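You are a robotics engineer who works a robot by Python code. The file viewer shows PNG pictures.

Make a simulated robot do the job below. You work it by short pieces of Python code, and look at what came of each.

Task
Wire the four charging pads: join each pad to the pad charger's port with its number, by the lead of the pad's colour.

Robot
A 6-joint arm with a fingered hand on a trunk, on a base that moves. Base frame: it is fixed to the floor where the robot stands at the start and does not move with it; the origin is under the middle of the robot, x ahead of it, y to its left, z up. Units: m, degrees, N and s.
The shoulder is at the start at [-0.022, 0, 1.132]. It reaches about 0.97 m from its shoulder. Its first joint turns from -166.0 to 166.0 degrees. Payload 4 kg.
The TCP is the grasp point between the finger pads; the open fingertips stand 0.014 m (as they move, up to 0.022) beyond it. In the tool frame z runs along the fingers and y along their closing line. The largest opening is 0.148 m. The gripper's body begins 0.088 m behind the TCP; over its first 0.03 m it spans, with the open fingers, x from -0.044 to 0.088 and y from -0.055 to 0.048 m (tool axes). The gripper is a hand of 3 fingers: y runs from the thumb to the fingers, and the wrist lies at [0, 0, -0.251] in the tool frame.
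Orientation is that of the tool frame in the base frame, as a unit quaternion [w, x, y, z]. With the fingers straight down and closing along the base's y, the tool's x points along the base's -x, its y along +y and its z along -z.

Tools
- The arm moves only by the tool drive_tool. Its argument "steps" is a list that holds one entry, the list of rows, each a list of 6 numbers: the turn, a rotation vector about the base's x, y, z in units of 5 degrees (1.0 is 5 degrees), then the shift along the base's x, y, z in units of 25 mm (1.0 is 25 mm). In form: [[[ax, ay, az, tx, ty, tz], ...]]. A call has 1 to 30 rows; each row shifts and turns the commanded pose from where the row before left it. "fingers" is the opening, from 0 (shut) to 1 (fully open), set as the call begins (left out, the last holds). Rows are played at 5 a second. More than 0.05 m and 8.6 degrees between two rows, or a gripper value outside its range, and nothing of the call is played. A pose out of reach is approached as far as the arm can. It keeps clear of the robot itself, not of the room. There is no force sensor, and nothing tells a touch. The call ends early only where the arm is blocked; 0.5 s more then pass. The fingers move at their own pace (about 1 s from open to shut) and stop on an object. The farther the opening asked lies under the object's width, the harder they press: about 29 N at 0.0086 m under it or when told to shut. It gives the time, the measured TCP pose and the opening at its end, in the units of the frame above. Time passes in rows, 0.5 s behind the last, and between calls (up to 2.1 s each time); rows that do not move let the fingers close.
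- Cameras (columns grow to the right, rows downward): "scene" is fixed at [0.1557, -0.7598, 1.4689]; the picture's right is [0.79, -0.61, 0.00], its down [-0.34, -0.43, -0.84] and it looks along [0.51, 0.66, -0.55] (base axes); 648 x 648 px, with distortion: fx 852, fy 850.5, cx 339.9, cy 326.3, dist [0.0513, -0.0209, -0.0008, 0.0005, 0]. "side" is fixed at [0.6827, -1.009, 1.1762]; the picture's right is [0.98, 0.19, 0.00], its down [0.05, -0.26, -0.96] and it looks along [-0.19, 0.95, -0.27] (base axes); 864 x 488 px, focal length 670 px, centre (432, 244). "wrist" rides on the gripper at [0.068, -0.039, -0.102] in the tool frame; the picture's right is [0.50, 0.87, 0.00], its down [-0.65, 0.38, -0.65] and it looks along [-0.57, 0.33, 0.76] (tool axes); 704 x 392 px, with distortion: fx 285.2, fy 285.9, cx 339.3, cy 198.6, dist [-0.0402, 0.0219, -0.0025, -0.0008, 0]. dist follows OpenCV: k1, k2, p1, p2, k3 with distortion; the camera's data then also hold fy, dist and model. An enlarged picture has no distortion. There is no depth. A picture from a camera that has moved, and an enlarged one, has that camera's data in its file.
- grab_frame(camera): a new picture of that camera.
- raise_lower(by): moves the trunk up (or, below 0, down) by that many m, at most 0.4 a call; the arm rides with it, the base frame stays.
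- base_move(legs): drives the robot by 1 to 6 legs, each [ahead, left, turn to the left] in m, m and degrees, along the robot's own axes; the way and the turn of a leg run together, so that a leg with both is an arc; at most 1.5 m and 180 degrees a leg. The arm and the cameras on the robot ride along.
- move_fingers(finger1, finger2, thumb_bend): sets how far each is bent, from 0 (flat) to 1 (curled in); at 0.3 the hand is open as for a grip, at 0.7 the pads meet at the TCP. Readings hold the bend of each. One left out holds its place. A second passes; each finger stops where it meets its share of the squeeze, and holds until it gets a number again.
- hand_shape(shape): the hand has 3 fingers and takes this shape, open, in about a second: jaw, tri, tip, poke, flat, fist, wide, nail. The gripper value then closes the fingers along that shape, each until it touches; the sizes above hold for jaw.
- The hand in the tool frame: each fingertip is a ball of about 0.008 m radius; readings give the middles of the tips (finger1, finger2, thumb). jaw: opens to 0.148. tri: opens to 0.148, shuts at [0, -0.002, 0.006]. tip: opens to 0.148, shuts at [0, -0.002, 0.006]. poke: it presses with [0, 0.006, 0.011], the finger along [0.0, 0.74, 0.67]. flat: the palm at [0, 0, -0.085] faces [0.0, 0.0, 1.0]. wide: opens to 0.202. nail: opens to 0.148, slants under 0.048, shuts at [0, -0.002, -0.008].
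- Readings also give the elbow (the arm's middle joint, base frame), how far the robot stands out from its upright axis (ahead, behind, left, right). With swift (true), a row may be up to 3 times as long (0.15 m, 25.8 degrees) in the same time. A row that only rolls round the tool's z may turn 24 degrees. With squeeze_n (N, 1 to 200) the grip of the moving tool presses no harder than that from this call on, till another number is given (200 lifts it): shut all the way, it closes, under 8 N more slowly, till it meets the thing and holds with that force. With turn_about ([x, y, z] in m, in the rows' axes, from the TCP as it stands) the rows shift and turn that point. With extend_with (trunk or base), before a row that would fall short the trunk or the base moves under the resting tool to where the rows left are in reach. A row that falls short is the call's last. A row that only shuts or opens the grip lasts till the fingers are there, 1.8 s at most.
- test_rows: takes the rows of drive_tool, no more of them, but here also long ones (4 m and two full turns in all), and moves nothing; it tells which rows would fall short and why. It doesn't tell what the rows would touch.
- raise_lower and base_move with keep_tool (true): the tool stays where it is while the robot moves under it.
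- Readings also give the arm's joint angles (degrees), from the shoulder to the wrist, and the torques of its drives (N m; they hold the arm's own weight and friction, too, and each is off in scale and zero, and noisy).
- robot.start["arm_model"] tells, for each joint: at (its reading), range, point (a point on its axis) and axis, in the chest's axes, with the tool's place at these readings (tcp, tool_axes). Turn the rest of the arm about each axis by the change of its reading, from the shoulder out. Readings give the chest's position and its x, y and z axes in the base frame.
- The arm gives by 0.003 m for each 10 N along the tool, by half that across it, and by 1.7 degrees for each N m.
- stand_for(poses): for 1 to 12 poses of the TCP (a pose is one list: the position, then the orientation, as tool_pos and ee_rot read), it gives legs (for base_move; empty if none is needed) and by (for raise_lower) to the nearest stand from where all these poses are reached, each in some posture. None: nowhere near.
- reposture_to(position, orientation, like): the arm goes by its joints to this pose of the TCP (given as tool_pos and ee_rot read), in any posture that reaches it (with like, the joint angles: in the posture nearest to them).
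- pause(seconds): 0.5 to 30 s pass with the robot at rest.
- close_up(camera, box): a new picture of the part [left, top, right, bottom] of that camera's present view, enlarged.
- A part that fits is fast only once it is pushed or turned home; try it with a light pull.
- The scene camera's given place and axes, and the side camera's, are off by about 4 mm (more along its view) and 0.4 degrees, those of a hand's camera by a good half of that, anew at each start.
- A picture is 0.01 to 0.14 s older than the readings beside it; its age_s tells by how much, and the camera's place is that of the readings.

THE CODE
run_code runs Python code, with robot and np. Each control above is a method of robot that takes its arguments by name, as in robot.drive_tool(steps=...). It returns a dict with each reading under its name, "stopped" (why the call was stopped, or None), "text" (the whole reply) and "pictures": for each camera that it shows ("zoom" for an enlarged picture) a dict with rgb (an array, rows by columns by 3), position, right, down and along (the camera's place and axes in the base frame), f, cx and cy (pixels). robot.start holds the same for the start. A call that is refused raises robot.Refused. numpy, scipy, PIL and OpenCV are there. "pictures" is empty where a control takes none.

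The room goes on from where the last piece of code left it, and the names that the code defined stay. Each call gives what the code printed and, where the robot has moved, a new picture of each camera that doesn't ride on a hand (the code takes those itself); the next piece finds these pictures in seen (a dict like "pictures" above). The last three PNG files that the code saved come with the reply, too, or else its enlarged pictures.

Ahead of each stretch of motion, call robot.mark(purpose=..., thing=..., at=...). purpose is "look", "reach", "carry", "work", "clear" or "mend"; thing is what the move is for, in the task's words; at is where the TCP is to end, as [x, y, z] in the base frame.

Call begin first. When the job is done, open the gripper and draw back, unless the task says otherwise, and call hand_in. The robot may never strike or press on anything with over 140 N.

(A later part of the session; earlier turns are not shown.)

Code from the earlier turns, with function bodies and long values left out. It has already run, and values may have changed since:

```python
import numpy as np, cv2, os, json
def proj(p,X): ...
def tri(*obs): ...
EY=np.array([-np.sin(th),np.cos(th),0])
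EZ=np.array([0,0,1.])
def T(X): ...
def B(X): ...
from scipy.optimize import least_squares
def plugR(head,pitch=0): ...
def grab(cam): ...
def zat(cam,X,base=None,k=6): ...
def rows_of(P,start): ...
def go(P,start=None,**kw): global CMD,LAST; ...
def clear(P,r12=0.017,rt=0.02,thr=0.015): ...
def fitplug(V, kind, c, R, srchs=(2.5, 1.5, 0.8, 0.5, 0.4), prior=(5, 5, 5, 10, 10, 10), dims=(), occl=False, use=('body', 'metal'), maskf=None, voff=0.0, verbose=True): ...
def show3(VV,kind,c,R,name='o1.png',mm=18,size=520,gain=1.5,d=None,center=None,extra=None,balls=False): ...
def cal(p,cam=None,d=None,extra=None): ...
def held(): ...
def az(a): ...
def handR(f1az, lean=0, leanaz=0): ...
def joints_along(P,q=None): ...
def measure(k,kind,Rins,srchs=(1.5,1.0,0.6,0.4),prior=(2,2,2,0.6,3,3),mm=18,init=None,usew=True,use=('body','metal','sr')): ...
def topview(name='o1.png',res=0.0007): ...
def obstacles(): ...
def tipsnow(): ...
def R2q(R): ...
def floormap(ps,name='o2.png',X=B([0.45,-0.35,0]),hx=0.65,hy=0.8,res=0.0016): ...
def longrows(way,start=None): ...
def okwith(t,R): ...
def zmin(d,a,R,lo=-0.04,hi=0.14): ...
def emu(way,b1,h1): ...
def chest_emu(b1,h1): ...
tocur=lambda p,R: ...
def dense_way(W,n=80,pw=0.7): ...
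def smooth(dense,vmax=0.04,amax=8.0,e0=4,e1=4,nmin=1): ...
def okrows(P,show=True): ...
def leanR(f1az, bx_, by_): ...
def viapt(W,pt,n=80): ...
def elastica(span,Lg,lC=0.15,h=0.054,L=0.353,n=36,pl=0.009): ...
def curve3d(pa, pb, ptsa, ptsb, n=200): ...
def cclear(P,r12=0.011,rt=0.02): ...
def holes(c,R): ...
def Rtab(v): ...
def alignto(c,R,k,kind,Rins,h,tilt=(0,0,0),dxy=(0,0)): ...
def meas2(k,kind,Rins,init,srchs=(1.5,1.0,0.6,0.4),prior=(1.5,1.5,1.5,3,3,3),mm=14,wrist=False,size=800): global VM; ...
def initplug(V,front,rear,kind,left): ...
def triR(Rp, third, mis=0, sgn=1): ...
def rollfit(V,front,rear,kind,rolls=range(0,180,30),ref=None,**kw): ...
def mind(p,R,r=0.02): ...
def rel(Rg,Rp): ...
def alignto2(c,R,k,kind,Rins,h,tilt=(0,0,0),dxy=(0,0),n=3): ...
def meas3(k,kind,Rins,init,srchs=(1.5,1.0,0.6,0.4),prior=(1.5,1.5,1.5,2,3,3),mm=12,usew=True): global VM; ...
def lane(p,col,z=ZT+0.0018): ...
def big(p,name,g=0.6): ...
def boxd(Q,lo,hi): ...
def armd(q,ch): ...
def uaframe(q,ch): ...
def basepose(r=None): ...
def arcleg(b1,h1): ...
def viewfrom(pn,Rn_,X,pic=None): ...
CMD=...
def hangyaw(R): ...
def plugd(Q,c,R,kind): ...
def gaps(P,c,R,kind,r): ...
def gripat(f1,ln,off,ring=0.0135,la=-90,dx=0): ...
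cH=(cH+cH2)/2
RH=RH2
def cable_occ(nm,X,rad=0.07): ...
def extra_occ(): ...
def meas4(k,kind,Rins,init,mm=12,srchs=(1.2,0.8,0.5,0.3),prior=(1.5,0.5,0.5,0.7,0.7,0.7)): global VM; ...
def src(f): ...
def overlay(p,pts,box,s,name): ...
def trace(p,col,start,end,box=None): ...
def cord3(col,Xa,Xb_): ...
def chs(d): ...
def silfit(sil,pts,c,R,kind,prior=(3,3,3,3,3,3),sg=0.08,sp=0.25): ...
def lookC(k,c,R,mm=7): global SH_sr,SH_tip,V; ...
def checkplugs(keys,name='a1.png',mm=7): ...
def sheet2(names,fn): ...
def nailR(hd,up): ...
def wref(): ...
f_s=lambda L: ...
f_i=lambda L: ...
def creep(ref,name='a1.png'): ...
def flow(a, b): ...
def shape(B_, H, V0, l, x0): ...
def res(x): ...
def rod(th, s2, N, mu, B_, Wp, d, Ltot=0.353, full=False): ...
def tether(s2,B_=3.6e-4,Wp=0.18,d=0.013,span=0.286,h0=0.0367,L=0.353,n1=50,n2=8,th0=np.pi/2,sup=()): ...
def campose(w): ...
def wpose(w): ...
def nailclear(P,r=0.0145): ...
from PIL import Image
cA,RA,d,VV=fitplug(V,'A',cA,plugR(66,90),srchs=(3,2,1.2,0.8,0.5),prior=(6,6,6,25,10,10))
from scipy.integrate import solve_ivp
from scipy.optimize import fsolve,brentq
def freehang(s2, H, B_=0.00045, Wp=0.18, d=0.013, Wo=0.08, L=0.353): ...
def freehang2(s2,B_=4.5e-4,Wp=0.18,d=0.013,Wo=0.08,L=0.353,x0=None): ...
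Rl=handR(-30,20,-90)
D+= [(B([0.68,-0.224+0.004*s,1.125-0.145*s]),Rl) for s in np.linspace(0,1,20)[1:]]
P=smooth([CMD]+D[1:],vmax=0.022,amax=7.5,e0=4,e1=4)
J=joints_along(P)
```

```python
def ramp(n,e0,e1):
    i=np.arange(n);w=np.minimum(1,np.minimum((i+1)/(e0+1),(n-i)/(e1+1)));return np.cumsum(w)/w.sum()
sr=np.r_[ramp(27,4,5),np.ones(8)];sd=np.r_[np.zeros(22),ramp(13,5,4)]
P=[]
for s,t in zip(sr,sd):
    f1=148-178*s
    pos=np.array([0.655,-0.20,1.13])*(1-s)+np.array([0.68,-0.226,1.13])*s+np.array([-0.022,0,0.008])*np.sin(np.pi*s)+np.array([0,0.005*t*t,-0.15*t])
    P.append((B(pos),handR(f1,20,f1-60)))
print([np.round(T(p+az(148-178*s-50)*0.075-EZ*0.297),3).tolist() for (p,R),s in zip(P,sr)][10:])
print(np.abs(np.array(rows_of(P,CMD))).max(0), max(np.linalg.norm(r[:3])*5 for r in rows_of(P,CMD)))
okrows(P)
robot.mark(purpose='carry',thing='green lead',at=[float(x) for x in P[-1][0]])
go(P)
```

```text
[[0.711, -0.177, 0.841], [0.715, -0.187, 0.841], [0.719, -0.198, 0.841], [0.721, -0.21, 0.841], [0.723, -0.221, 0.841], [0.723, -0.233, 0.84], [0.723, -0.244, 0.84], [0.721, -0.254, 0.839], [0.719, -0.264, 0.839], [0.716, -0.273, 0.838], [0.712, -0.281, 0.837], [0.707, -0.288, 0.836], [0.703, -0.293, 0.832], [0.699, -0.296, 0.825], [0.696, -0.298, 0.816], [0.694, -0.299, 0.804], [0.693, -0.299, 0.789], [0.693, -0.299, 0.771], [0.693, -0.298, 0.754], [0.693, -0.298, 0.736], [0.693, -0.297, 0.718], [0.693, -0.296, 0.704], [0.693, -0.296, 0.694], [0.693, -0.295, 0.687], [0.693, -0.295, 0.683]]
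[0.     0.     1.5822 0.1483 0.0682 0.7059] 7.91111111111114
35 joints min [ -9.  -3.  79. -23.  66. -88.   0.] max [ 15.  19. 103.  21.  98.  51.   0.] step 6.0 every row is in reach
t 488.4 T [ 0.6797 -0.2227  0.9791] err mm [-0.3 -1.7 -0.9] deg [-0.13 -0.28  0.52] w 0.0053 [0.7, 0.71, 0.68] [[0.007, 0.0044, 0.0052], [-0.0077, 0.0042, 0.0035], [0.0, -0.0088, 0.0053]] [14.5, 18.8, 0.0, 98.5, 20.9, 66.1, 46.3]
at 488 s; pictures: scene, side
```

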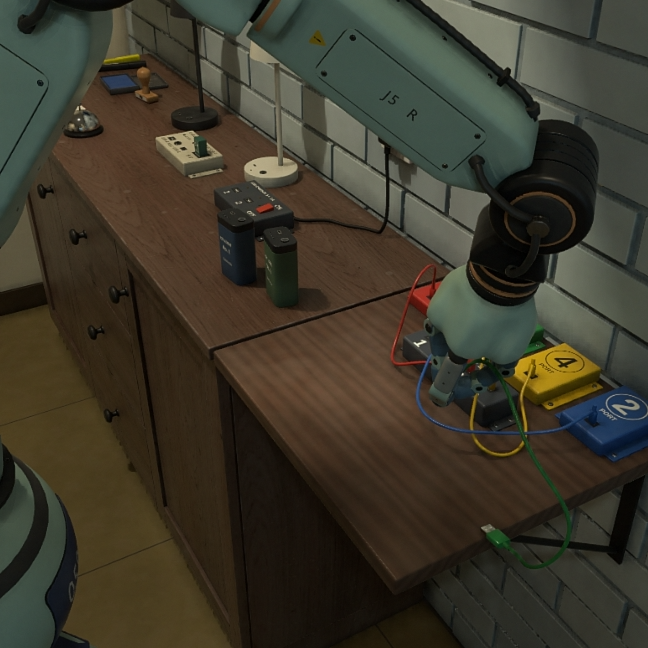

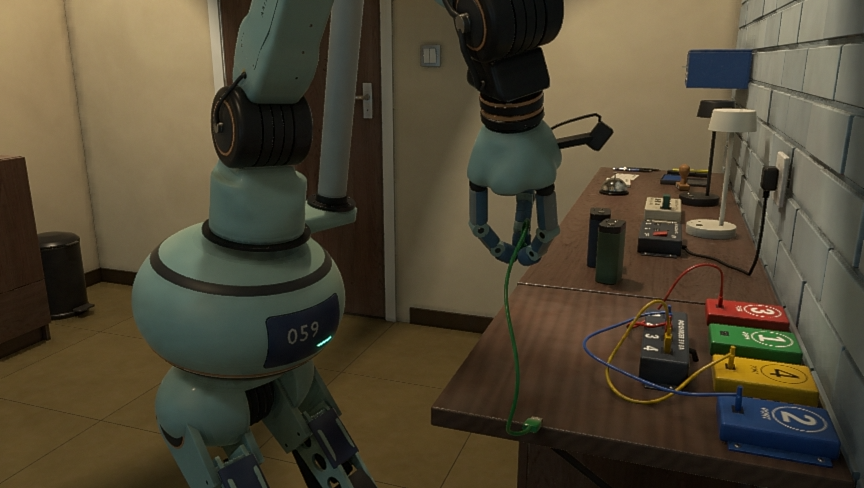

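```python
sc=cal(seen['scene'],'scene');si=cal(seen['side'],'side')
XA,e=tri((sc,492,534),(si,534,423));print(T(XA),e)
V=[zat('scene',XA,k=4),zat('side',XA,k=4)]
show3(V,None,XA,RA,mm=60,size=700,gain=2.0,name='a1.png',center=XA-EY*0.03)
Cg,pa,pb=cord3('g',tri((sc,512,551),(si,522,431))[0],tri((sc,490,362),(si,522,232))[0])
print(T(Cg[::max(1,len(Cg)//14)]))
w=grab('wrist');Image.fromarray(w['rgb']).resize((1056,588),Image.LANCZOS).save('wrist.png')
```

```text
[ 0.7127 -0.2717  0.804 ] [2.0864719244786893e-05, 2.0864719244451844e-05]
[[ 0.7078 -0.309   0.8152]
 [ 0.7018 -0.3386  0.8297]
 [ 0.7041 -0.3582  0.8527]
 [ 0.7099 -0.3659  0.8758]
 [ 0.7119 -0.3663  0.8942]
 [ 0.7106 -0.3641  0.9104]
 [ 0.707  -0.3593  0.9252]
 [ 0.7017 -0.3525  0.9389]
 [ 0.696  -0.3439  0.952 ]
 [ 0.6914 -0.3326  0.9649]
 [ 0.6888 -0.3201  0.9783]
 [ 0.6894 -0.3065  0.9905]
 [ 0.6926 -0.2915  1.0018]
 [ 0.6937 -0.2768  1.0136]]
at 488 s; pictures: a1.png, wrist.png
```

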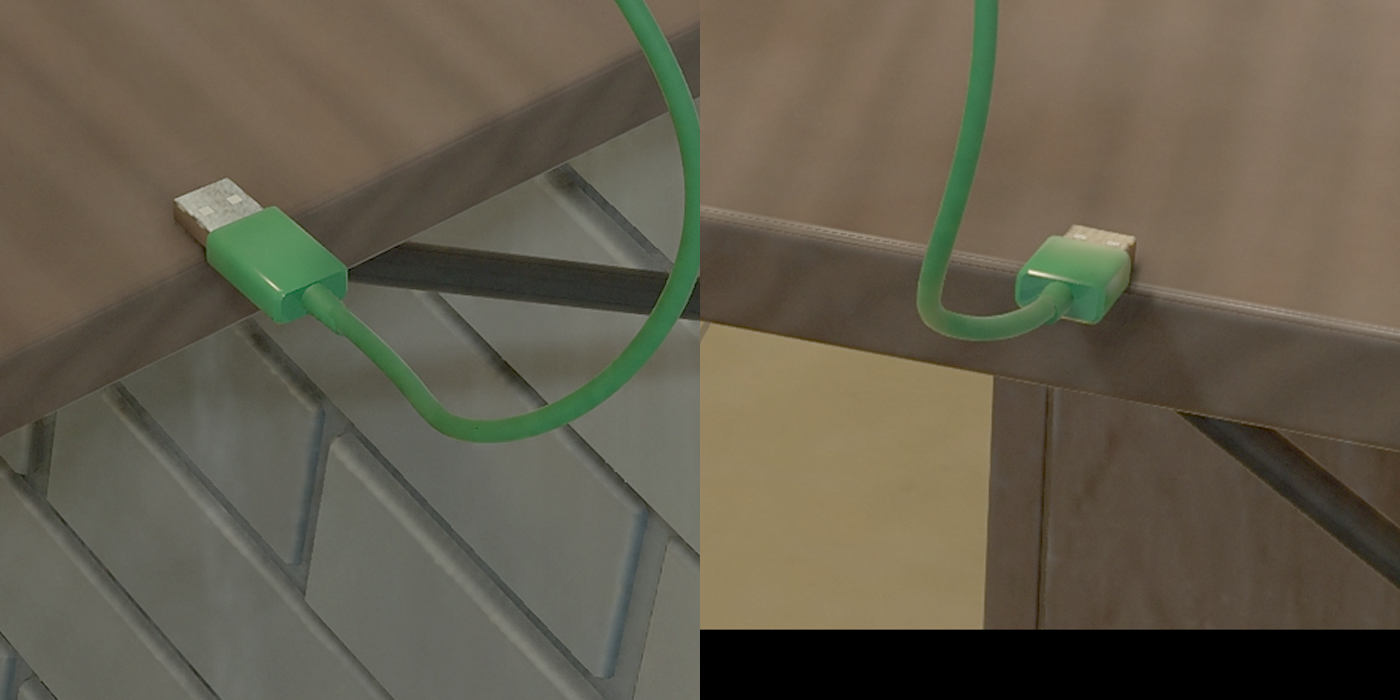

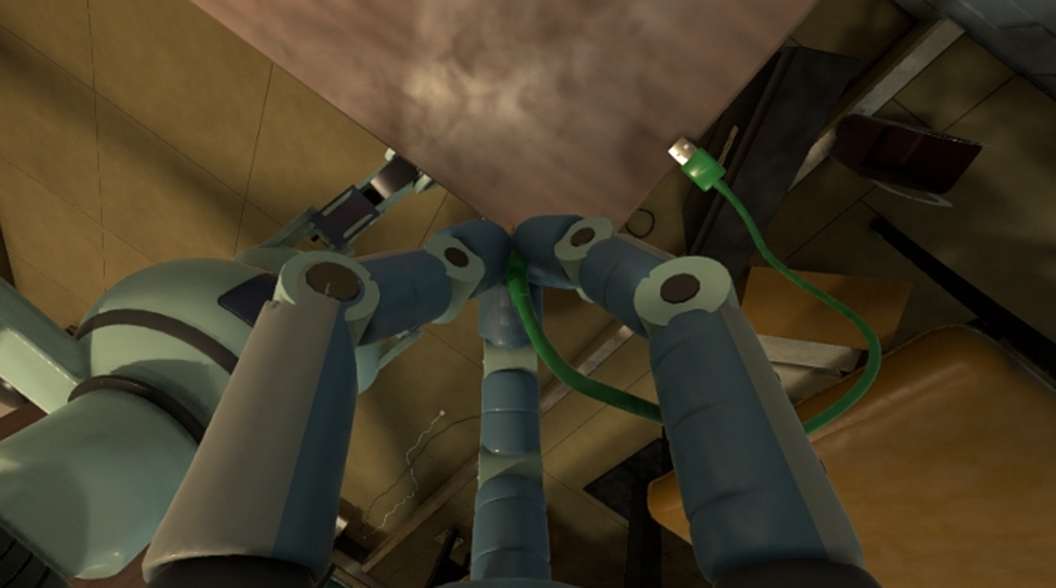

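```python
Rl=handR(-30,20,-90)
P=smooth(dense_way([CMD,(B([0.68,-0.232,1.04]),Rl),(B([0.68,-0.238,1.098]),Rl)]),vmax=0.018,amax=6,e0=2,e1=3)
okrows(P)
robot.mark(purpose='mend',thing='large plug of the green lead',at=[float(x) for x in P[-1][0]])
go(P)
```

```text
10 joints min [14. 13. 86. 19. 67. 47.  0.] max [17. 18. 98. 21. 83. 51.  0.] step 2.0 every row is in reach
t 490.9 T [ 0.6804 -0.2406  1.0988] err mm [ 0.4 -2.6  0.8] deg [-0.14 -0.14  0.43] w 0.0055 [0.7, 0.71, 0.68] [[0.007, 0.0044, 0.0052], [-0.0077, 0.0042, 0.0035], [0.0003, -0.0085, 0.0045]] [16.8, 13.7, 0.0, 86.0, 19.1, 83.4, 50.4]
at 491 s; pictures: scene, side
```

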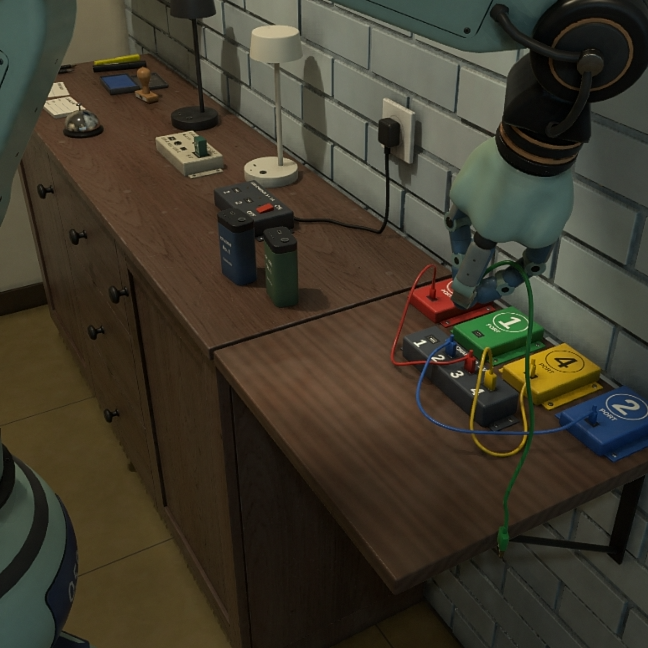

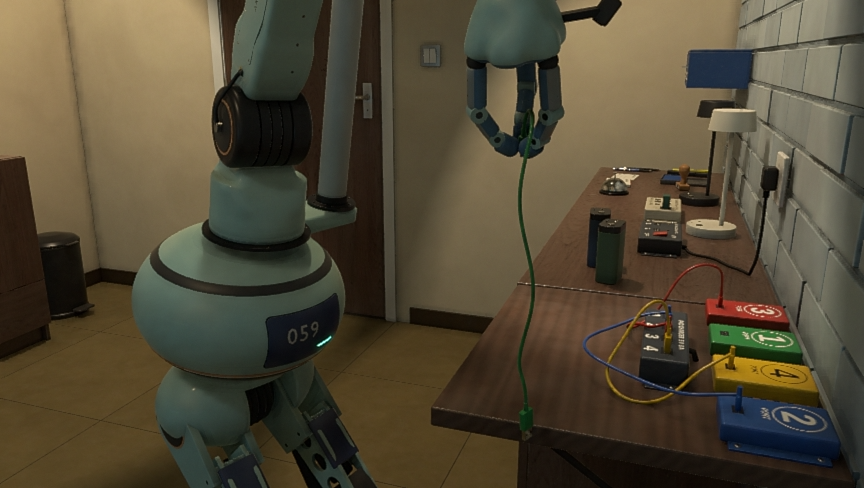

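```python
def greenA(init=None,R0=None,mm=30,k=6,srchs=(3,2,1.2,0.8,0.5)):
    global V
    V=[zat('scene',init,k=k),zat('side',init,k=k)]
    c_,R_,d,VV=fitplug(V,'A',init,R0,srchs=srchs,prior=(6,6,6,25,10,10))
    show3(V,'A',c_,R_,mm=mm,size=700,gain=2.2,name='a1.png',center=c_-R_[:,0]*0.008)
    print('top az',round(hangyaw(R_),1),'pitch',round(np.degrees(np.arcsin(-R_[2,0])),1));return c_,R_
sc=grab('scene');si=grab('side')
def blob(p,box):
    im=p.get('raw',p)['rgb'].astype(float);l,t,r,b=box;q=im[t:b,l:r];m=((q[...,1]-np.maximum(q[...,0],q[...,2]))/(q[...,1]+20)>0.2).astype(np.uint8)
    m=cv2.erode(m,np.ones((5,5),np.uint8));ys,xs=np.nonzero(m);return xs.mean()+l,ys.mean()+t
a=blob(sc,(460,500,580,610));b=blob(si,(490,390,570,487));XA,e=tri((sc,*a),(si,*b));print(a,b,T(XA),e)
cA,RA=greenA(XA-EZ*0.0105,plugR(-100,90))
```

```text
(np.float64(508.13076923076926), np.float64(551.4153846153846)) (np.float64(513.9276315789474), np.float64(425.26973684210526)) [ 0.6997 -0.3102  0.8209] [0.0010221567649550927, 0.001022156764954984]
fit [ 0.699  -0.3131  0.8121] fwd [ 0.058 -0.083 -0.995] left [0.84  0.542 0.004] n [128, 105] sd [0.04 0.02 0.03 0.26 0.16 0.11] {} voff [-0.  0.]
top az -57.2 pitch 84.2
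at 494 s; pictures: a1.png
```

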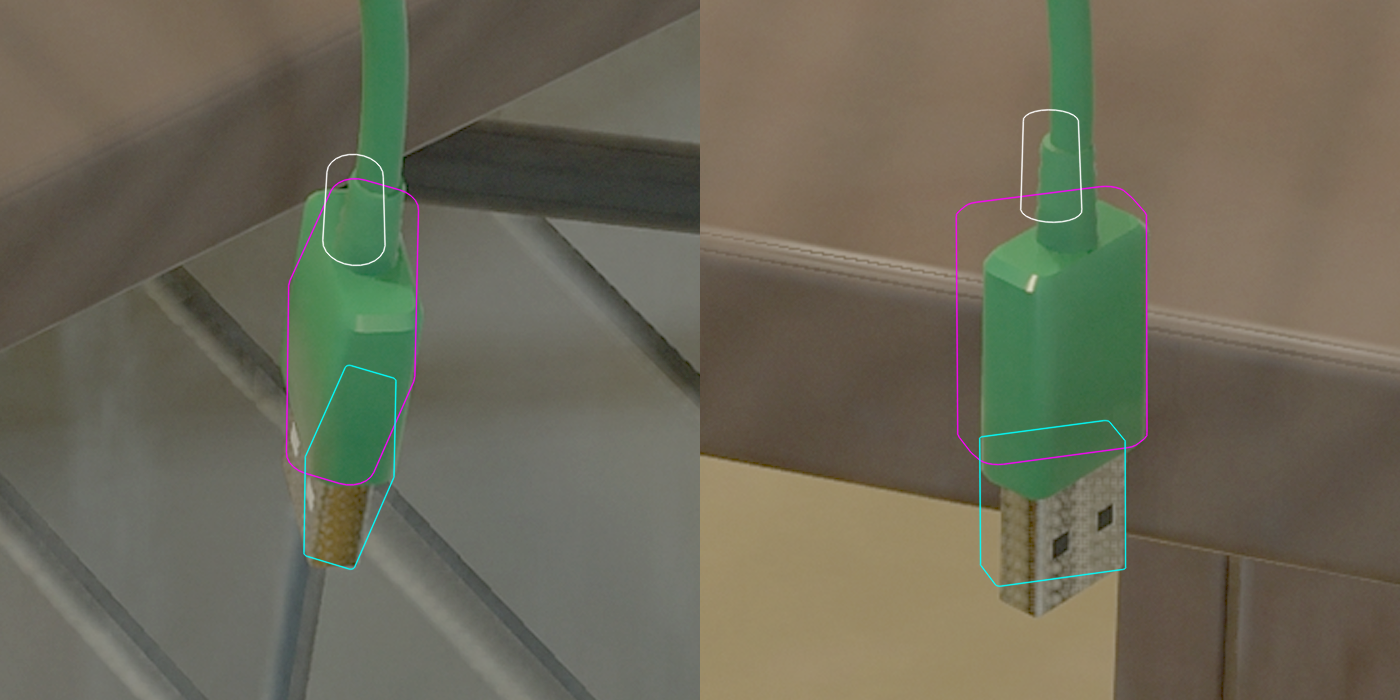

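```python
cA,RA=greenA(cA-EZ*0.002,plugR(-25,90))
sc=grab('scene');si=grab('side')
Image.fromarray(np.concatenate([sc['rgb'][200:648,380:648],si['rgb'][40:488,420:620]],1)).resize((936,896),Image.LANCZOS).save('a2.png')
w=wref();Image.fromarray(np.clip(w['rgb']*1.6,0,255).astype(np.uint8)).save('a3.png')
```

```text
fit [ 0.6988 -0.3125  0.8091] fwd [ 0.012 -0.    -1.   ] left [0.453 0.892 0.005] n [154, 183] sd [0.03 0.02 0.01 0.14 0.06 0.11] {} voff [ 0. -0.]
top az -26.9 pitch 89.3
at 495 s; pictures: a1.png, a2.png, a3.png
```

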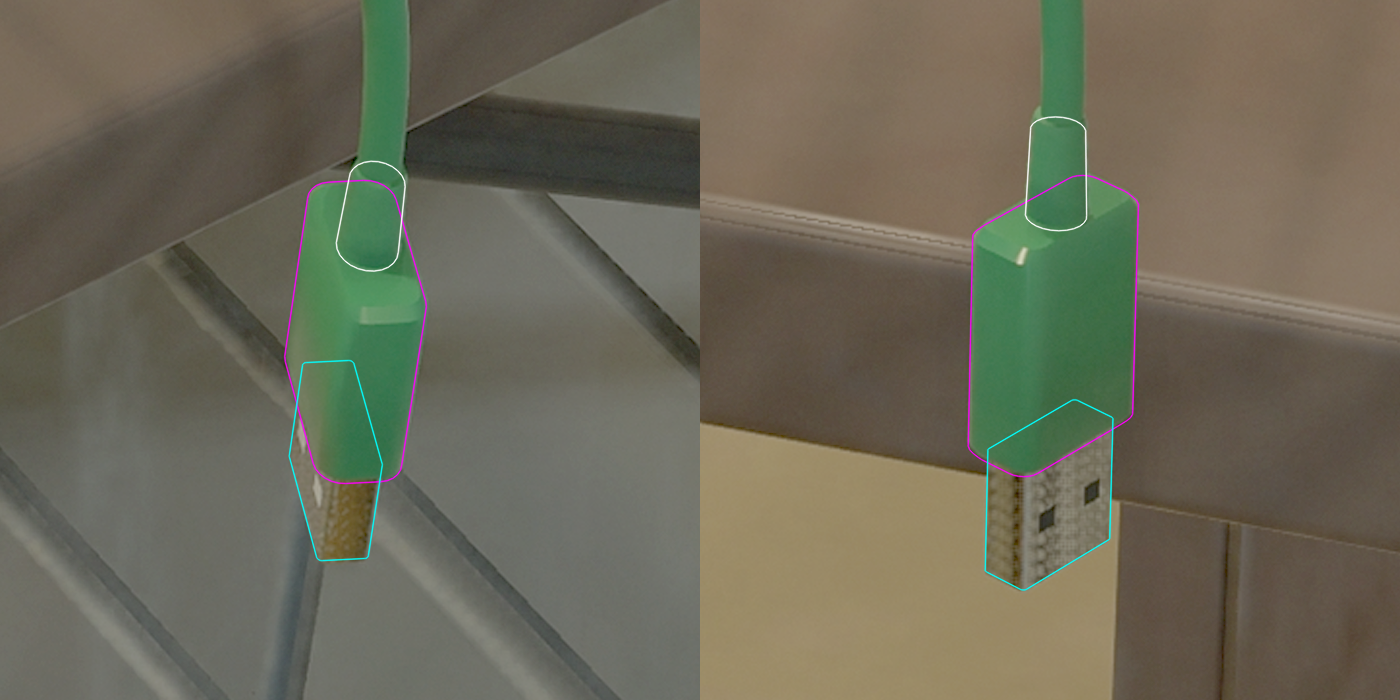

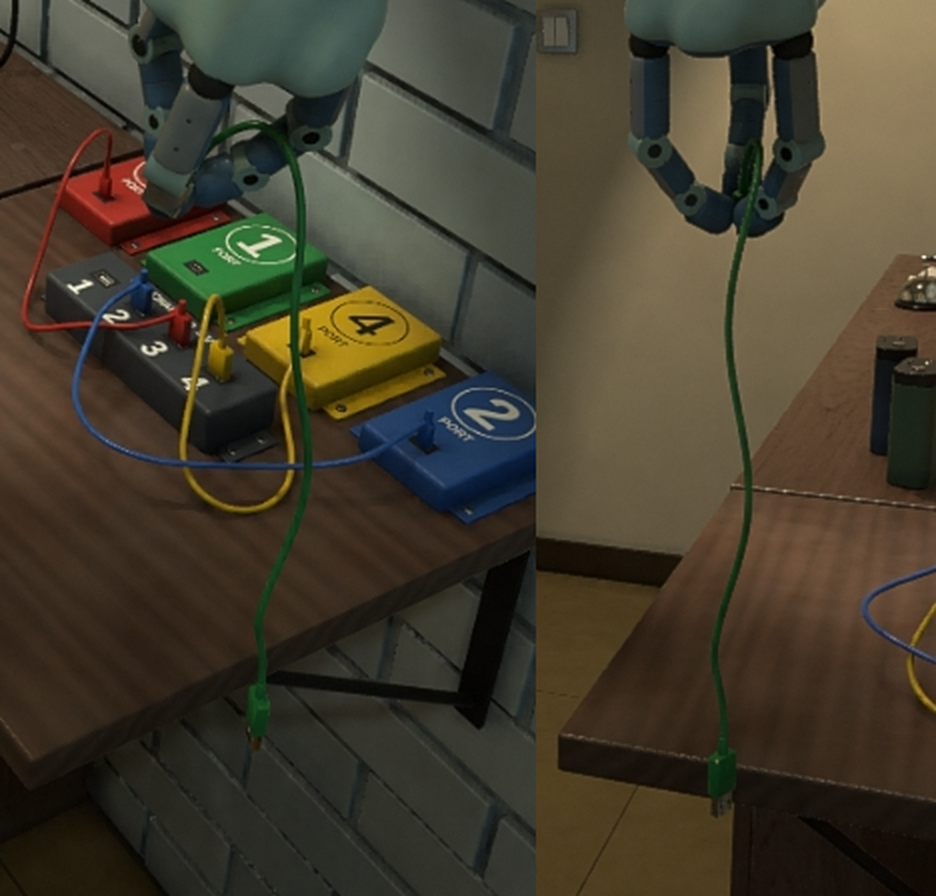

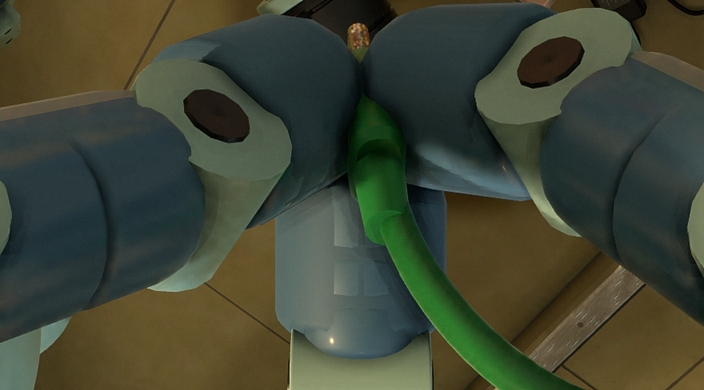

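```python
def cordnow(col,Xa,Xb_):
    sc=grab('scene');si=grab('side')
    pa=trace(sc['raw'] if 'raw' in sc else sc,col,np.ravel(proj(sc,Xa)),np.ravel(proj(sc,Xb_)));pb=trace(si['raw'] if 'raw' in si else si,col,np.ravel(proj(si,Xa)),np.ravel(proj(si,Xb_)))
    return curve3d(sc,si,pa,pb)
top=tri((sc,527,275),(si,526,125))[0];print(T(top))
Cg=cordnow('g',cA-RA[:,0]*0.029,top)
print(np.round(T(Cg[::max(1,len(Cg)//20)]-cA)*1000,1))
print(src(trace));print(src(curve3d))
```

```text
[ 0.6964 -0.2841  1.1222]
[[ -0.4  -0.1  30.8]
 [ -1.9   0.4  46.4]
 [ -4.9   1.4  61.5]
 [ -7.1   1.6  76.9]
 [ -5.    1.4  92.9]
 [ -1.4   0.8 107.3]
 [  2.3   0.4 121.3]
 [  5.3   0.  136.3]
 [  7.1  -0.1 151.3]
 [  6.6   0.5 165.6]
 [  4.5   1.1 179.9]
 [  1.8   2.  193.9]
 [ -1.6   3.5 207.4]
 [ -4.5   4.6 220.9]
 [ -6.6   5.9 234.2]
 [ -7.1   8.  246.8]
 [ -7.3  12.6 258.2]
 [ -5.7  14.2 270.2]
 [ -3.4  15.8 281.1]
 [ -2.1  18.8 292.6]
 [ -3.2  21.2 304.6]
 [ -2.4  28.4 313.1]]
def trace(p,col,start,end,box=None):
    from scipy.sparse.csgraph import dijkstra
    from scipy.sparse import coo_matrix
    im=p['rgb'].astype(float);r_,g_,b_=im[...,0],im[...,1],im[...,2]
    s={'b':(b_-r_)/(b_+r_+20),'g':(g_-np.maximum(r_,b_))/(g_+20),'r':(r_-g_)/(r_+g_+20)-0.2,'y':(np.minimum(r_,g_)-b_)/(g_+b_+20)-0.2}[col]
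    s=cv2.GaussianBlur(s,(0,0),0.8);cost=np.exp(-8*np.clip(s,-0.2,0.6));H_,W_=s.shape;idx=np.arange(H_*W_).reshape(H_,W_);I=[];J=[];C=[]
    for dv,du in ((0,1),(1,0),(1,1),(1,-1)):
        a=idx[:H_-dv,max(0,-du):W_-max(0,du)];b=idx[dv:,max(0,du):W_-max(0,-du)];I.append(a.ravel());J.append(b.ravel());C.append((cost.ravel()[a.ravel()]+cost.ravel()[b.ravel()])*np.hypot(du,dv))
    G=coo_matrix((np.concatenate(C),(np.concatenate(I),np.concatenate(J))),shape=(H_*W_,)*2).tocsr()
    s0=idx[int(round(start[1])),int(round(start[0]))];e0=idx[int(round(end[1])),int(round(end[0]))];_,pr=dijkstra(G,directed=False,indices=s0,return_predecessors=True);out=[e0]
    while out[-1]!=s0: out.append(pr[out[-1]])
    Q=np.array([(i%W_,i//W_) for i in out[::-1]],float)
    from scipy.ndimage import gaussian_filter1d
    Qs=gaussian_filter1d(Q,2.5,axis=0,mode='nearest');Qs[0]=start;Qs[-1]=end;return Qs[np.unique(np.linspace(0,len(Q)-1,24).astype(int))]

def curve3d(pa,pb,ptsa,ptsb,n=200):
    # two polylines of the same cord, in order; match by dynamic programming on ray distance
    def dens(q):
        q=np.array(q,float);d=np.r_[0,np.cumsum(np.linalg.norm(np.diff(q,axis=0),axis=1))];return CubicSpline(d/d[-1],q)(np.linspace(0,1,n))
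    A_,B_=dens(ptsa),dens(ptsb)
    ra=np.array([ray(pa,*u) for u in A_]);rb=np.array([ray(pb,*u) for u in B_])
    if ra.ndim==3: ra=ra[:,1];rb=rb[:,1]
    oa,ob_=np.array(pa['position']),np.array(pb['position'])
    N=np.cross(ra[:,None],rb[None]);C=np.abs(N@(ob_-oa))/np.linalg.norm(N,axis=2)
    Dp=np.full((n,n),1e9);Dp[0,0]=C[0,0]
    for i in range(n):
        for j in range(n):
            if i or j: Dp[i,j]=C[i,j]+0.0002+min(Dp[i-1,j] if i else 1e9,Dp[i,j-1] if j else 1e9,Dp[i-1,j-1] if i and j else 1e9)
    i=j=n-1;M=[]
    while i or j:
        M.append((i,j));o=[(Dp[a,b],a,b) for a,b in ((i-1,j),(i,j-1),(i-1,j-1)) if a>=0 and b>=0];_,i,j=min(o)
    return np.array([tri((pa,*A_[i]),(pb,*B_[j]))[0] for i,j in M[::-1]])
at 495 s; pictures: none, as the robot has not moved
```

```python
import linecache,re
ks=sorted([k for k in linecache.cache if re.fullmatch(r'code\d+',k)],key=lambda k:int(k[4:]))
print(T(cH),hangyaw(RH),T(RH[:,0]))
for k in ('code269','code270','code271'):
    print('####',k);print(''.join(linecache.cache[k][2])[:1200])
print(obstacles()['table'])
cH_blue,RH_blue=cH,RH
for out,down in ((0.030,0.03),(0.034,0.045),(0.036,0.06),(0.036,0.075)):
    cH=B([0.69,-0.268-out,0.8-down-0.0145]);RH=plugR(-27,90);print('out',out,'ring down',down)
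    for ln in (12,18):
        row=[]
        for f1 in (30,40,45,50,55,63):
            g,Rg=gripat(f1,ln,0.003,ring=0.0145);row.append((f1,round(mind(g,Rg,0.019)[0]*1000,1),round(min(mind(g+EZ*s,Rg,0.019)[0] for s in np.arange(0,0.09,0.005))*1000,1)))
        print('  ',ln,row)
```

```text
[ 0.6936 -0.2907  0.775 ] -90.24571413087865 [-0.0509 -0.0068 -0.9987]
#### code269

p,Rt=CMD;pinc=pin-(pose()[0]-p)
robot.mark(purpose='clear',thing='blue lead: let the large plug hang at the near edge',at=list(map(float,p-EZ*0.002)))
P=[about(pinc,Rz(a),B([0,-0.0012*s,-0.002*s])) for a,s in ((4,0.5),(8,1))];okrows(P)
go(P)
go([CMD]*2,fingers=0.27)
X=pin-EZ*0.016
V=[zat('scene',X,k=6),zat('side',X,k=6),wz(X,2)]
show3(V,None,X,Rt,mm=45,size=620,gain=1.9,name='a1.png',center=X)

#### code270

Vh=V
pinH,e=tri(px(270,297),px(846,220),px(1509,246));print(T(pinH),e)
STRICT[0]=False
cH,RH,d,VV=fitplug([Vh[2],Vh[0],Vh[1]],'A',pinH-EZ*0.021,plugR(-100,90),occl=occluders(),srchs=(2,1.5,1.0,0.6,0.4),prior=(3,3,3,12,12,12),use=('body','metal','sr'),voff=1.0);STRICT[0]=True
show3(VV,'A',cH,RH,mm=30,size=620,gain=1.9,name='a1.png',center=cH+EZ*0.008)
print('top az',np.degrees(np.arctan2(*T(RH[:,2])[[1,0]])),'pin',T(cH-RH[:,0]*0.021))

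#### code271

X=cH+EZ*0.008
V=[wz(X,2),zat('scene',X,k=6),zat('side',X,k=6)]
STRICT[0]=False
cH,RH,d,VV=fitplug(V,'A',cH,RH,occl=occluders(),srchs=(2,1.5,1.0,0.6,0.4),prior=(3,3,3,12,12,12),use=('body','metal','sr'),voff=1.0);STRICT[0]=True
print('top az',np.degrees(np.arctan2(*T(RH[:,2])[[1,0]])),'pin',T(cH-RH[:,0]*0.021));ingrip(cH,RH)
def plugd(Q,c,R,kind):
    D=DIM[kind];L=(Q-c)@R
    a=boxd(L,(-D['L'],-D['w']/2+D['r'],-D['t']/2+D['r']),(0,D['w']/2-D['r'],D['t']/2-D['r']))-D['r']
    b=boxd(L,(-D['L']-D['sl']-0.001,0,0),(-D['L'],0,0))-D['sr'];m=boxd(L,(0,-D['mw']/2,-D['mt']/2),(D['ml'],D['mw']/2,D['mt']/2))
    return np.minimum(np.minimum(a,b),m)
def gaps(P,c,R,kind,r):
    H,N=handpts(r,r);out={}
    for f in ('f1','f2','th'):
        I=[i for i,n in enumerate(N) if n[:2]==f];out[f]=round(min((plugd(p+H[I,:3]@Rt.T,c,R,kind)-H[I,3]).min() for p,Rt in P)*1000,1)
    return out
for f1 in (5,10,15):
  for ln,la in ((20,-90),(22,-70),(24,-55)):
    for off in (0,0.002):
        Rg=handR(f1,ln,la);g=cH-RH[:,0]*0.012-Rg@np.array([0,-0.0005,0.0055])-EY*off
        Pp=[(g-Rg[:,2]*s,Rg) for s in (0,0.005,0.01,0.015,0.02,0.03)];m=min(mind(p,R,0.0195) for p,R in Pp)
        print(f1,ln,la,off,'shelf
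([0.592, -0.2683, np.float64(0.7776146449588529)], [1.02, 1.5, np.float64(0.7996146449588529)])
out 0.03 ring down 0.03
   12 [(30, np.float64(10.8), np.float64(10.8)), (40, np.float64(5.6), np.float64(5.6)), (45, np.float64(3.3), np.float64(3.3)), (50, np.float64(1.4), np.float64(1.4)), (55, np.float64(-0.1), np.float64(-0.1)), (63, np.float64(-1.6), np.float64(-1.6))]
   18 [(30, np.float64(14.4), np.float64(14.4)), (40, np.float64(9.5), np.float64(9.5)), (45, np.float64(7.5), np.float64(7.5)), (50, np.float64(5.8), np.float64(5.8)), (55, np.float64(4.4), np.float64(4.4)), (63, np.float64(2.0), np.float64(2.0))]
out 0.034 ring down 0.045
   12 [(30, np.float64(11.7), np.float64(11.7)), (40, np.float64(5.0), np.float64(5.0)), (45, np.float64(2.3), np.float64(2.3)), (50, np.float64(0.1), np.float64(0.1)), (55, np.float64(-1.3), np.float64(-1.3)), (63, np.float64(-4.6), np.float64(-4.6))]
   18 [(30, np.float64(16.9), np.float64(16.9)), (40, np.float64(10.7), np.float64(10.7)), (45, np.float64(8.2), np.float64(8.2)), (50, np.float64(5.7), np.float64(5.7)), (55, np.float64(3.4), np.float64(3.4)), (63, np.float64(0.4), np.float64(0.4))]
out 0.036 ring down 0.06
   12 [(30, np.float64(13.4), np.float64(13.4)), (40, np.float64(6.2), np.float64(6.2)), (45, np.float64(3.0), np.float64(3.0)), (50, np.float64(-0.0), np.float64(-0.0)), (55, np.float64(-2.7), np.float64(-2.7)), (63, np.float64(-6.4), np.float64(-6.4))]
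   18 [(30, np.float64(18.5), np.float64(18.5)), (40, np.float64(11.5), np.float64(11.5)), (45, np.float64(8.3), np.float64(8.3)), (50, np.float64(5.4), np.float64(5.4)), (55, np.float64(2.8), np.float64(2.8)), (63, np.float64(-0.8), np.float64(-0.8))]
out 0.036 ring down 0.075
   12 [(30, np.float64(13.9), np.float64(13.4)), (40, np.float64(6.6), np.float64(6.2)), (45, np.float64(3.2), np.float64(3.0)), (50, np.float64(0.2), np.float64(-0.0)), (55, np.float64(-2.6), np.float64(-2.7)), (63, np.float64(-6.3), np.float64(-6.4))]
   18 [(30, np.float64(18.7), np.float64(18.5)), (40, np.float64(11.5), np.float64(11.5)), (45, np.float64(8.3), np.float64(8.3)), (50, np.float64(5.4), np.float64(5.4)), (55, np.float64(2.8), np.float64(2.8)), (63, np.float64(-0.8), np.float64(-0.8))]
at 495 s; pictures: none, as the robot has not moved
```

```python
loc=[]
for h0,th in ((0.19,68),(0.15,61),(0.11,53),(0.07,45),(0.034,38)):
    f=lambda s_:tether(0.055,B_=4.5e-4,span=s_,h0=h0,th0=np.radians(th),n1=30,n2=8,d=0.0,L=0.3435)
    smax=np.sqrt(0.2885**2-h0**2);best=None
    for s_ in np.arange(smax-0.035,smax-0.002,0.002):
        r=f(s_)
        if -0.7<r['mu']<0.7: print(h0,round(s_,3),r)
        if best is None or abs(r['mu']+0.2)<best[0]: best=(abs(r['mu']+0.2),s_)
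    loc.append((h0,th,best[1]))
print(loc)
```

```text
0.19 0.182 {'s2': 0.055, 'mu': 0.21, 'pitch': 76, 'edge': 65, 'out': np.float64(0.0166), 'down': np.float64(0.0524), 'h': array([ 0.093, -0.   ]), 'top': np.float64(0.202)}
0.19 0.184 {'s2': 0.055, 'mu': 0.45, 'pitch': 75, 'edge': 64, 'out': np.float64(0.0172), 'down': np.float64(0.0522), 'h': array([ 0.092, -0.   ]), 'top': np.float64(0.201)}
0.15 0.219 {'s2': 0.055, 'mu': -0.67, 'pitch': 72, 'edge': 58, 'out': np.float64(0.0209), 'down': np.float64(0.0507), 'h': array([0.099, 0.009]), 'top': np.float64(0.164)}
0.15 0.221 {'s2': 0.055, 'mu': -0.41, 'pitch': 71, 'edge': 57, 'out': np.float64(0.0217), 'down': np.float64(0.0504), 'h': array([0.097, 0.011]), 'top': np.float64(0.163)}
0.15 0.223 {'s2': 0.055, 'mu': -0.14, 'pitch': 70, 'edge': 55, 'out': np.float64(0.0226), 'down': np.float64(0.05), 'h': array([0.095, 0.013]), 'top': np.float64(0.162)}
0.15 0.225 {'s2': 0.055, 'mu': 0.17, 'pitch': 69, 'edge': 54, 'out': np.float64(0.0234), 'down': np.float64(0.0496), 'h': array([0.093, 0.014]), 'top': np.float64(0.161)}
0.15 0.227 {'s2': 0.055, 'mu': 0.5, 'pitch': 68, 'edge': 53, 'out': np.float64(0.0243), 'down': np.float64(0.0492), 'h': array([0.092, 0.016]), 'top': np.float64(0.16)}
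0.11 0.25 {'s2': 0.055, 'mu': -0.67, 'pitch': 67, 'edge': 49, 'out': np.float64(0.0262), 'down': np.float64(0.0481), 'h': array([0.082, 0.029]), 'top': np.float64(0.123)}
0.11 0.252 {'s2': 0.055, 'mu': -0.31, 'pitch': 65, 'edge': 47, 'out': np.float64(0.0275), 'down': np.float64(0.0474), 'h': array([0.079, 0.028]), 'top': np.float64(0.122)}
0.11 0.254 {'s2': 0.055, 'mu': 0.1, 'pitch': 64, 'edge': 45, 'out': np.float64(0.0287), 'down': np.float64(0.0466), 'h': array([0.076, 0.027]), 'top': np.float64(0.121)}
0.11 0.256 {'s2': 0.055, 'mu': 0.59, 'pitch': 63, 'edge': 43, 'out': np.float64(0.03), 'down': np.float64(0.0458), 'h': array([0.073, 0.026]), 'top': np.float64(0.119)}
0.07 0.271 {'s2': 0.055, 'mu': -0.32, 'pitch': 61, 'edge': 39, 'out': np.float64(0.032), 'down': np.float64(0.0444), 'h': array([0.053, 0.024]), 'top': np.float64(0.081)}
0.07 0.273 {'s2': 0.055, 'mu': 0.35, 'pitch': 58, 'edge': 36, 'out': np.float64(0.0339), 'down': np.float64(0.0429), 'h': array([0.05 , 0.022]), 'top': np.float64(0.079)}
0.034 0.281 {'s2': 0.055, 'mu': -0.09, 'pitch': 56, 'edge': 31, 'out': np.float64(0.0364), 'down': np.float64(0.0408), 'h': array([0.026, 0.015]), 'top': np.float64(0.044)}
[(0.19, 68, np.float64(0.18209963150590558)), (0.15, 61, np.float64(0.22343914056009853)), (0.11, 53, np.float64(0.2517062991382093)), (0.07, 45, np.float64(0.27087899170891694)), (0.034, 38, np.float64(0.2814895286044501))]
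at 495 s; pictures: none, as the robot has not moved
```

```python
bpt=np.array([0,0,-0.011])
Wd=[(0.680,0.038,0.262,20),(0.679,0.075,0.226,21),(0.677,0.135,0.212,23),(0.674,0.182,0.19,26),(0.671,0.223,0.15,31),(0.668,0.252,0.11,38),(0.666,0.271,0.07,45),(0.665,0.2815,0.034,52)]
W=[(B([x,-0.268+s_,0.802+h0]),handR(-30,ln,-90)) for x,s_,h0,ln in Wd]
P=smooth(viapt(W,bpt,120),vmax=0.018,amax=5,e0=4,e1=6)
okrows(P);clear(P,0.009,0.010,thr=0.03);cclear(P,0.009,0.010)
print([np.round(T(p),3).tolist() for p,R in P])
```

```text
28 joints min [-2. 12. 87. 19. 54. 19.  0.] max [ 17.  38. 118.  61.  83.  54.   0.] step 4.0 every row is in reach
clear: {'table/f1tip': (14.4, 27), 'table/f2tip': (14.4, 27), 'table/f1mid': (19.6, 27), 'table/f2mid': (19.6, 27), 'table/f1prox': (24.9, 27), 'table/f2prox': (24.9, 27), 'table/thtip': (25.8, 27)}
cords: {'yellow': (np.float64(82.2), 'palm', 27), 'red': (np.float64(78.9), 'f1prox', 27), 'blue': (np.float64(38.2), 'palm', 27)}
[[0.68, -0.237, 1.095], [0.68, -0.236, 1.088], [0.68, -0.234, 1.077], [0.68, -0.231, 1.064], [0.68, -0.223, 1.048], [0.68, -0.212, 1.034], [0.679, -0.199, 1.023], [0.679, -0.183, 1.015], [0.678, -0.167, 1.011], [0.678, -0.149, 1.008], [0.677, -0.132, 1.005], [0.676, -0.115, 1.0], [0.675, -0.099, 0.993], [0.674, -0.084, 0.984], [0.673, -0.071, 0.974], [0.672, -0.058, 0.962], [0.672, -0.046, 0.949], [0.671, -0.034, 0.936], [0.669, -0.023, 0.923], [0.668, -0.013, 0.909], [0.667, -0.004, 0.894], [0.667, 0.005, 0.878], [0.666, 0.011, 0.865], [0.666, 0.015, 0.853], [0.665, 0.018, 0.844], [0.665, 0.02, 0.836], [0.665, 0.021, 0.832], [0.665, 0.022, 0.829]]
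at 495 s; pictures: scene, side
```

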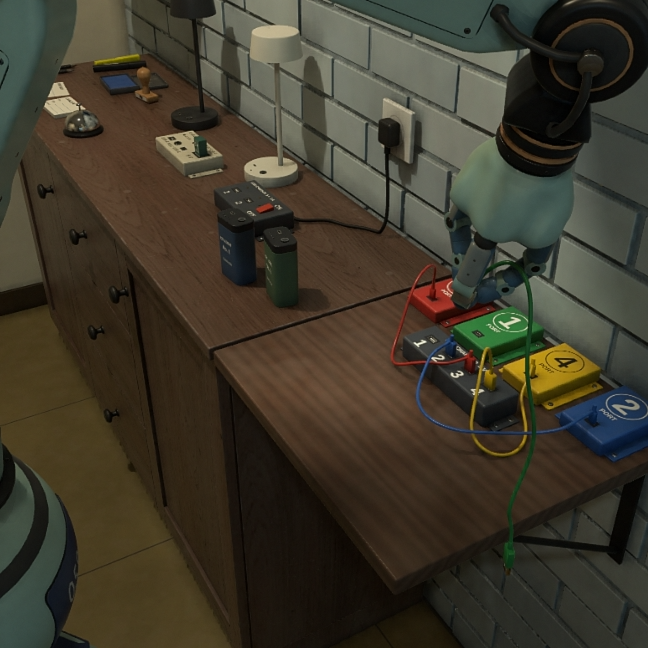

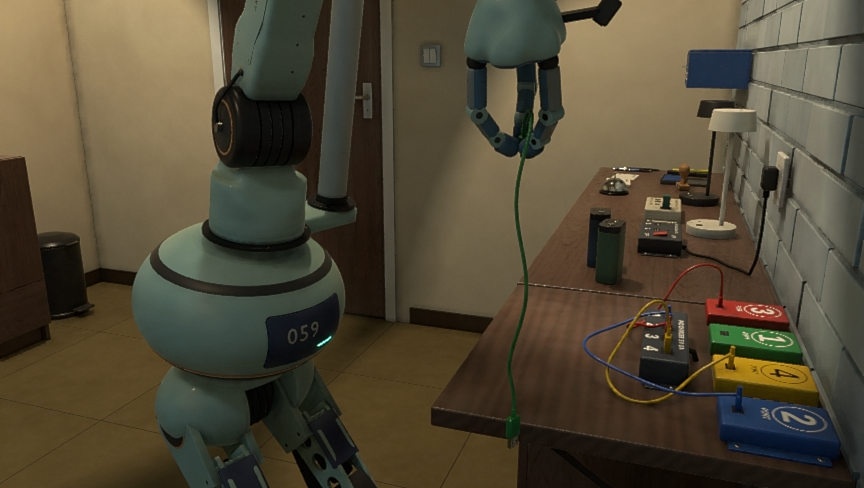

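```python
robot.mark(purpose='carry',thing='green lead, large plug hanging over the near edge',at=[float(x) for x in P[-1][0]])
go(P)
```

```text
t 501.2 T [0.6653 0.02   0.8298] err mm [ 0.3 -2.2  0.6] deg [-0.4  -0.16 -0.11] w 0.0047 [0.7, 0.71, 0.69] [[0.007, 0.0044, 0.0052], [-0.0072, 0.0034, 0.0046], [0.0006, -0.0078, 0.0054]] [0.1, 38.1, 0.0, 115.2, 61.0, 58.7, 19.0]
at 501 s; pictures: scene, side
```

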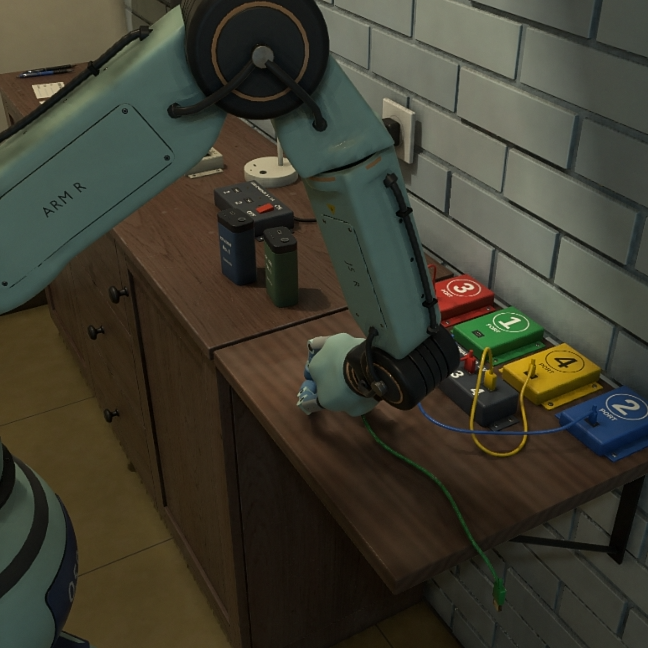

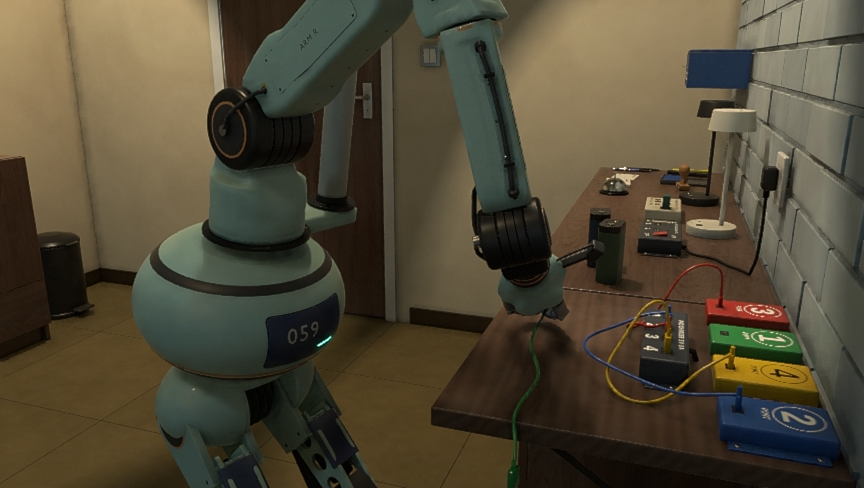

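```python
sc=grab('scene');si=grab('side')
a=blob(sc,(470,560,540,630));b=blob(si,(490,455,540,488));XA,e=tri((sc,*a),(si,*b));print(a,b,T(XA),e)
cA,RA=greenA(XA-EZ*0.0105,plugR(-27,90),mm=34)
print('pin',T(cA-RA[:,0]*0.021))
Cg=cordnow('g',cA-RA[:,0]*0.021,tri((sc,366,420),(si,542,320))[0])
print(np.round(T(Cg[::max(1,len(Cg)//16)]),4))
```

```text
(np.float64(499.27522935779814), np.float64(590.1009174311927)) (np.float64(512.7922077922078), np.float64(477.83116883116884)) [ 0.7001 -0.306   0.7578] [0.0016176235629015252, 0.0016176235629016687]
fit [ 0.6998 -0.3065  0.7464] fwd [ 0.013 -0.001 -1.   ] left [0.251 0.968 0.002] n [154, 149] sd [0.04 0.02 0.01 0.14 0.06 0.12] {} voff [ 0. -0.]
top az -14.6 pitch 89.2
pin [ 0.6995 -0.3065  0.7674]
[[ 0.6993 -0.3059  0.7681]
 [ 0.6984 -0.2999  0.7757]
 [ 0.6973 -0.2916  0.7826]
 [ 0.6952 -0.2832  0.7894]
 [ 0.6922 -0.2759  0.7964]
 [ 0.69   -0.2659  0.8028]
 [ 0.6906 -0.2547  0.8086]
 [ 0.6931 -0.2405  0.8123]
 [ 0.6965 -0.224   0.8149]
 [ 0.6993 -0.2058  0.816 ]
 [ 0.6989 -0.1879  0.8175]
 [ 0.6956 -0.1709  0.8192]
 [ 0.6905 -0.1541  0.8198]
 [ 0.6839 -0.1384  0.8217]
 [ 0.6786 -0.1206  0.8217]
 [ 0.675  -0.1035  0.8258]
 [ 0.6746 -0.0845  0.8298]]
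at 501 s; pictures: a1.png
```

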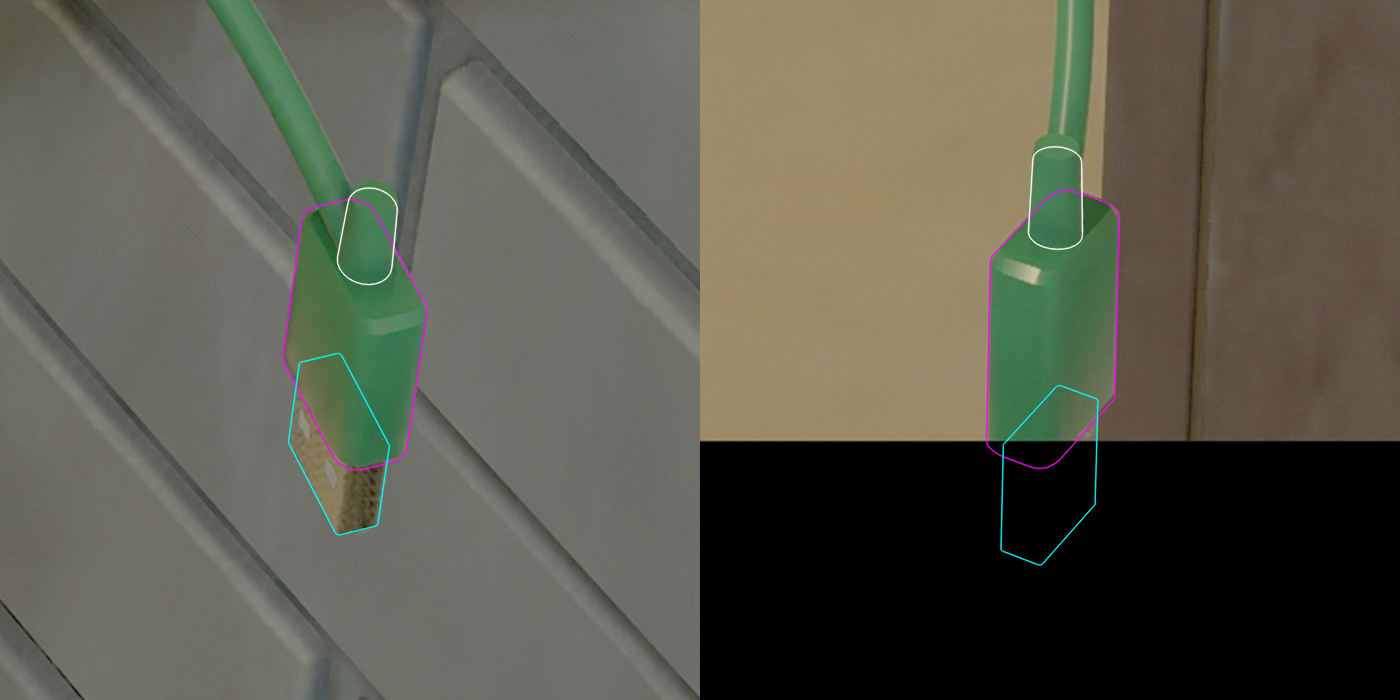

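```python
for out,down in ((0.038,0.039),(0.036,0.030),(0.033,0.024),(0.040,0.048)):
    cH=B([0.70,-0.2683-out,0.7996-down-0.0145]);RH=plugR(-14.6,90);print('out',out,'ring down',down)
    for ln,la in ((10,-90),(14,-90),(18,-90),(14,-110)):
        row=[]
        for f1 in (50,56,62,70,80,90):
            g,Rg=gripat(f1,ln,0.002,ring=0.0145,la=la);row.append((f1,float(round(min(mind(g+EZ*s,Rg,0.021)[0] for s in np.arange(0,0.09,0.005))*1000,1))))
        print('  ',ln,la,row)
```

```text
out 0.038 ring down 0.039
   10 -90 [(50, 2.4), (56, -0.2), (62, -2.3), (70, -3.9), (80, -4.5), (90, -4.6)]
   14 -90 [(50, 5.8), (56, 3.4), (62, 1.6), (70, -0.0), (80, -1.3), (90, -2.0)]
   18 -90 [(50, 9.3), (56, 7.1), (62, 5.4), (70, 3.2), (80, 1.5), (90, 0.8)]
   14 -110 [(50, 6.2), (56, 3.8), (62, 2.0), (70, 0.1), (80, -1.8), (90, -2.6)]
out 0.036 ring down 0.03
   10 -90 [(50, 3.8), (56, 1.6), (62, -0.2), (70, -1.7), (80, -2.6), (90, -2.8)]
   14 -90 [(50, 6.7), (56, 4.6), (62, 3.0), (70, 1.6), (80, 0.4), (90, -0.2)]
   18 -90 [(50, 9.6), (56, 7.7), (62, 6.1), (70, 4.2), (80, 2.7), (90, 2.1)]
   14 -110 [(50, 7.2), (56, 5.1), (62, 3.4), (70, 1.7), (80, 0.0), (90, -0.6)]
out 0.033 ring down 0.024
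   10 -90 [(50, 3.5), (56, 1.4), (62, -0.4), (70, -2.1), (80, -3.3), (90, -3.7)]
   14 -90 [(50, 5.7), (56, 3.7), (62, 2.1), (70, 0.6), (80, -0.4), (90, -0.8)]
   18 -90 [(50, 8.0), (56, 6.2), (62, 4.7), (70, 3.4), (80, 2.5), (90, 2.2)]
   14 -110 [(50, 6.0), (56, 4.0), (62, 2.4), (70, 0.7), (80, -0.7), (90, -1.4)]
out 0.04 ring down 0.048
   10 -90 [(50, 1.1), (56, -2.0), (62, -4.4), (70, -5.9), (80, -6.2), (90, -7.0)]
   14 -90 [(50, 5.0), (56, 2.2), (62, 0.1), (70, -1.6), (80, -3.1), (90, -3.8)]
   18 -90 [(50, 9.0), (56, 6.4), (62, 4.5), (70, 2.3), (80, 0.3), (90, -0.5)]
   14 -110 [(50, 5.3), (56, 2.6), (62, 0.5), (70, -1.5), (80, -3.7), (90, -4.5)]
at 501 s; pictures: none, as the robot has not moved
```

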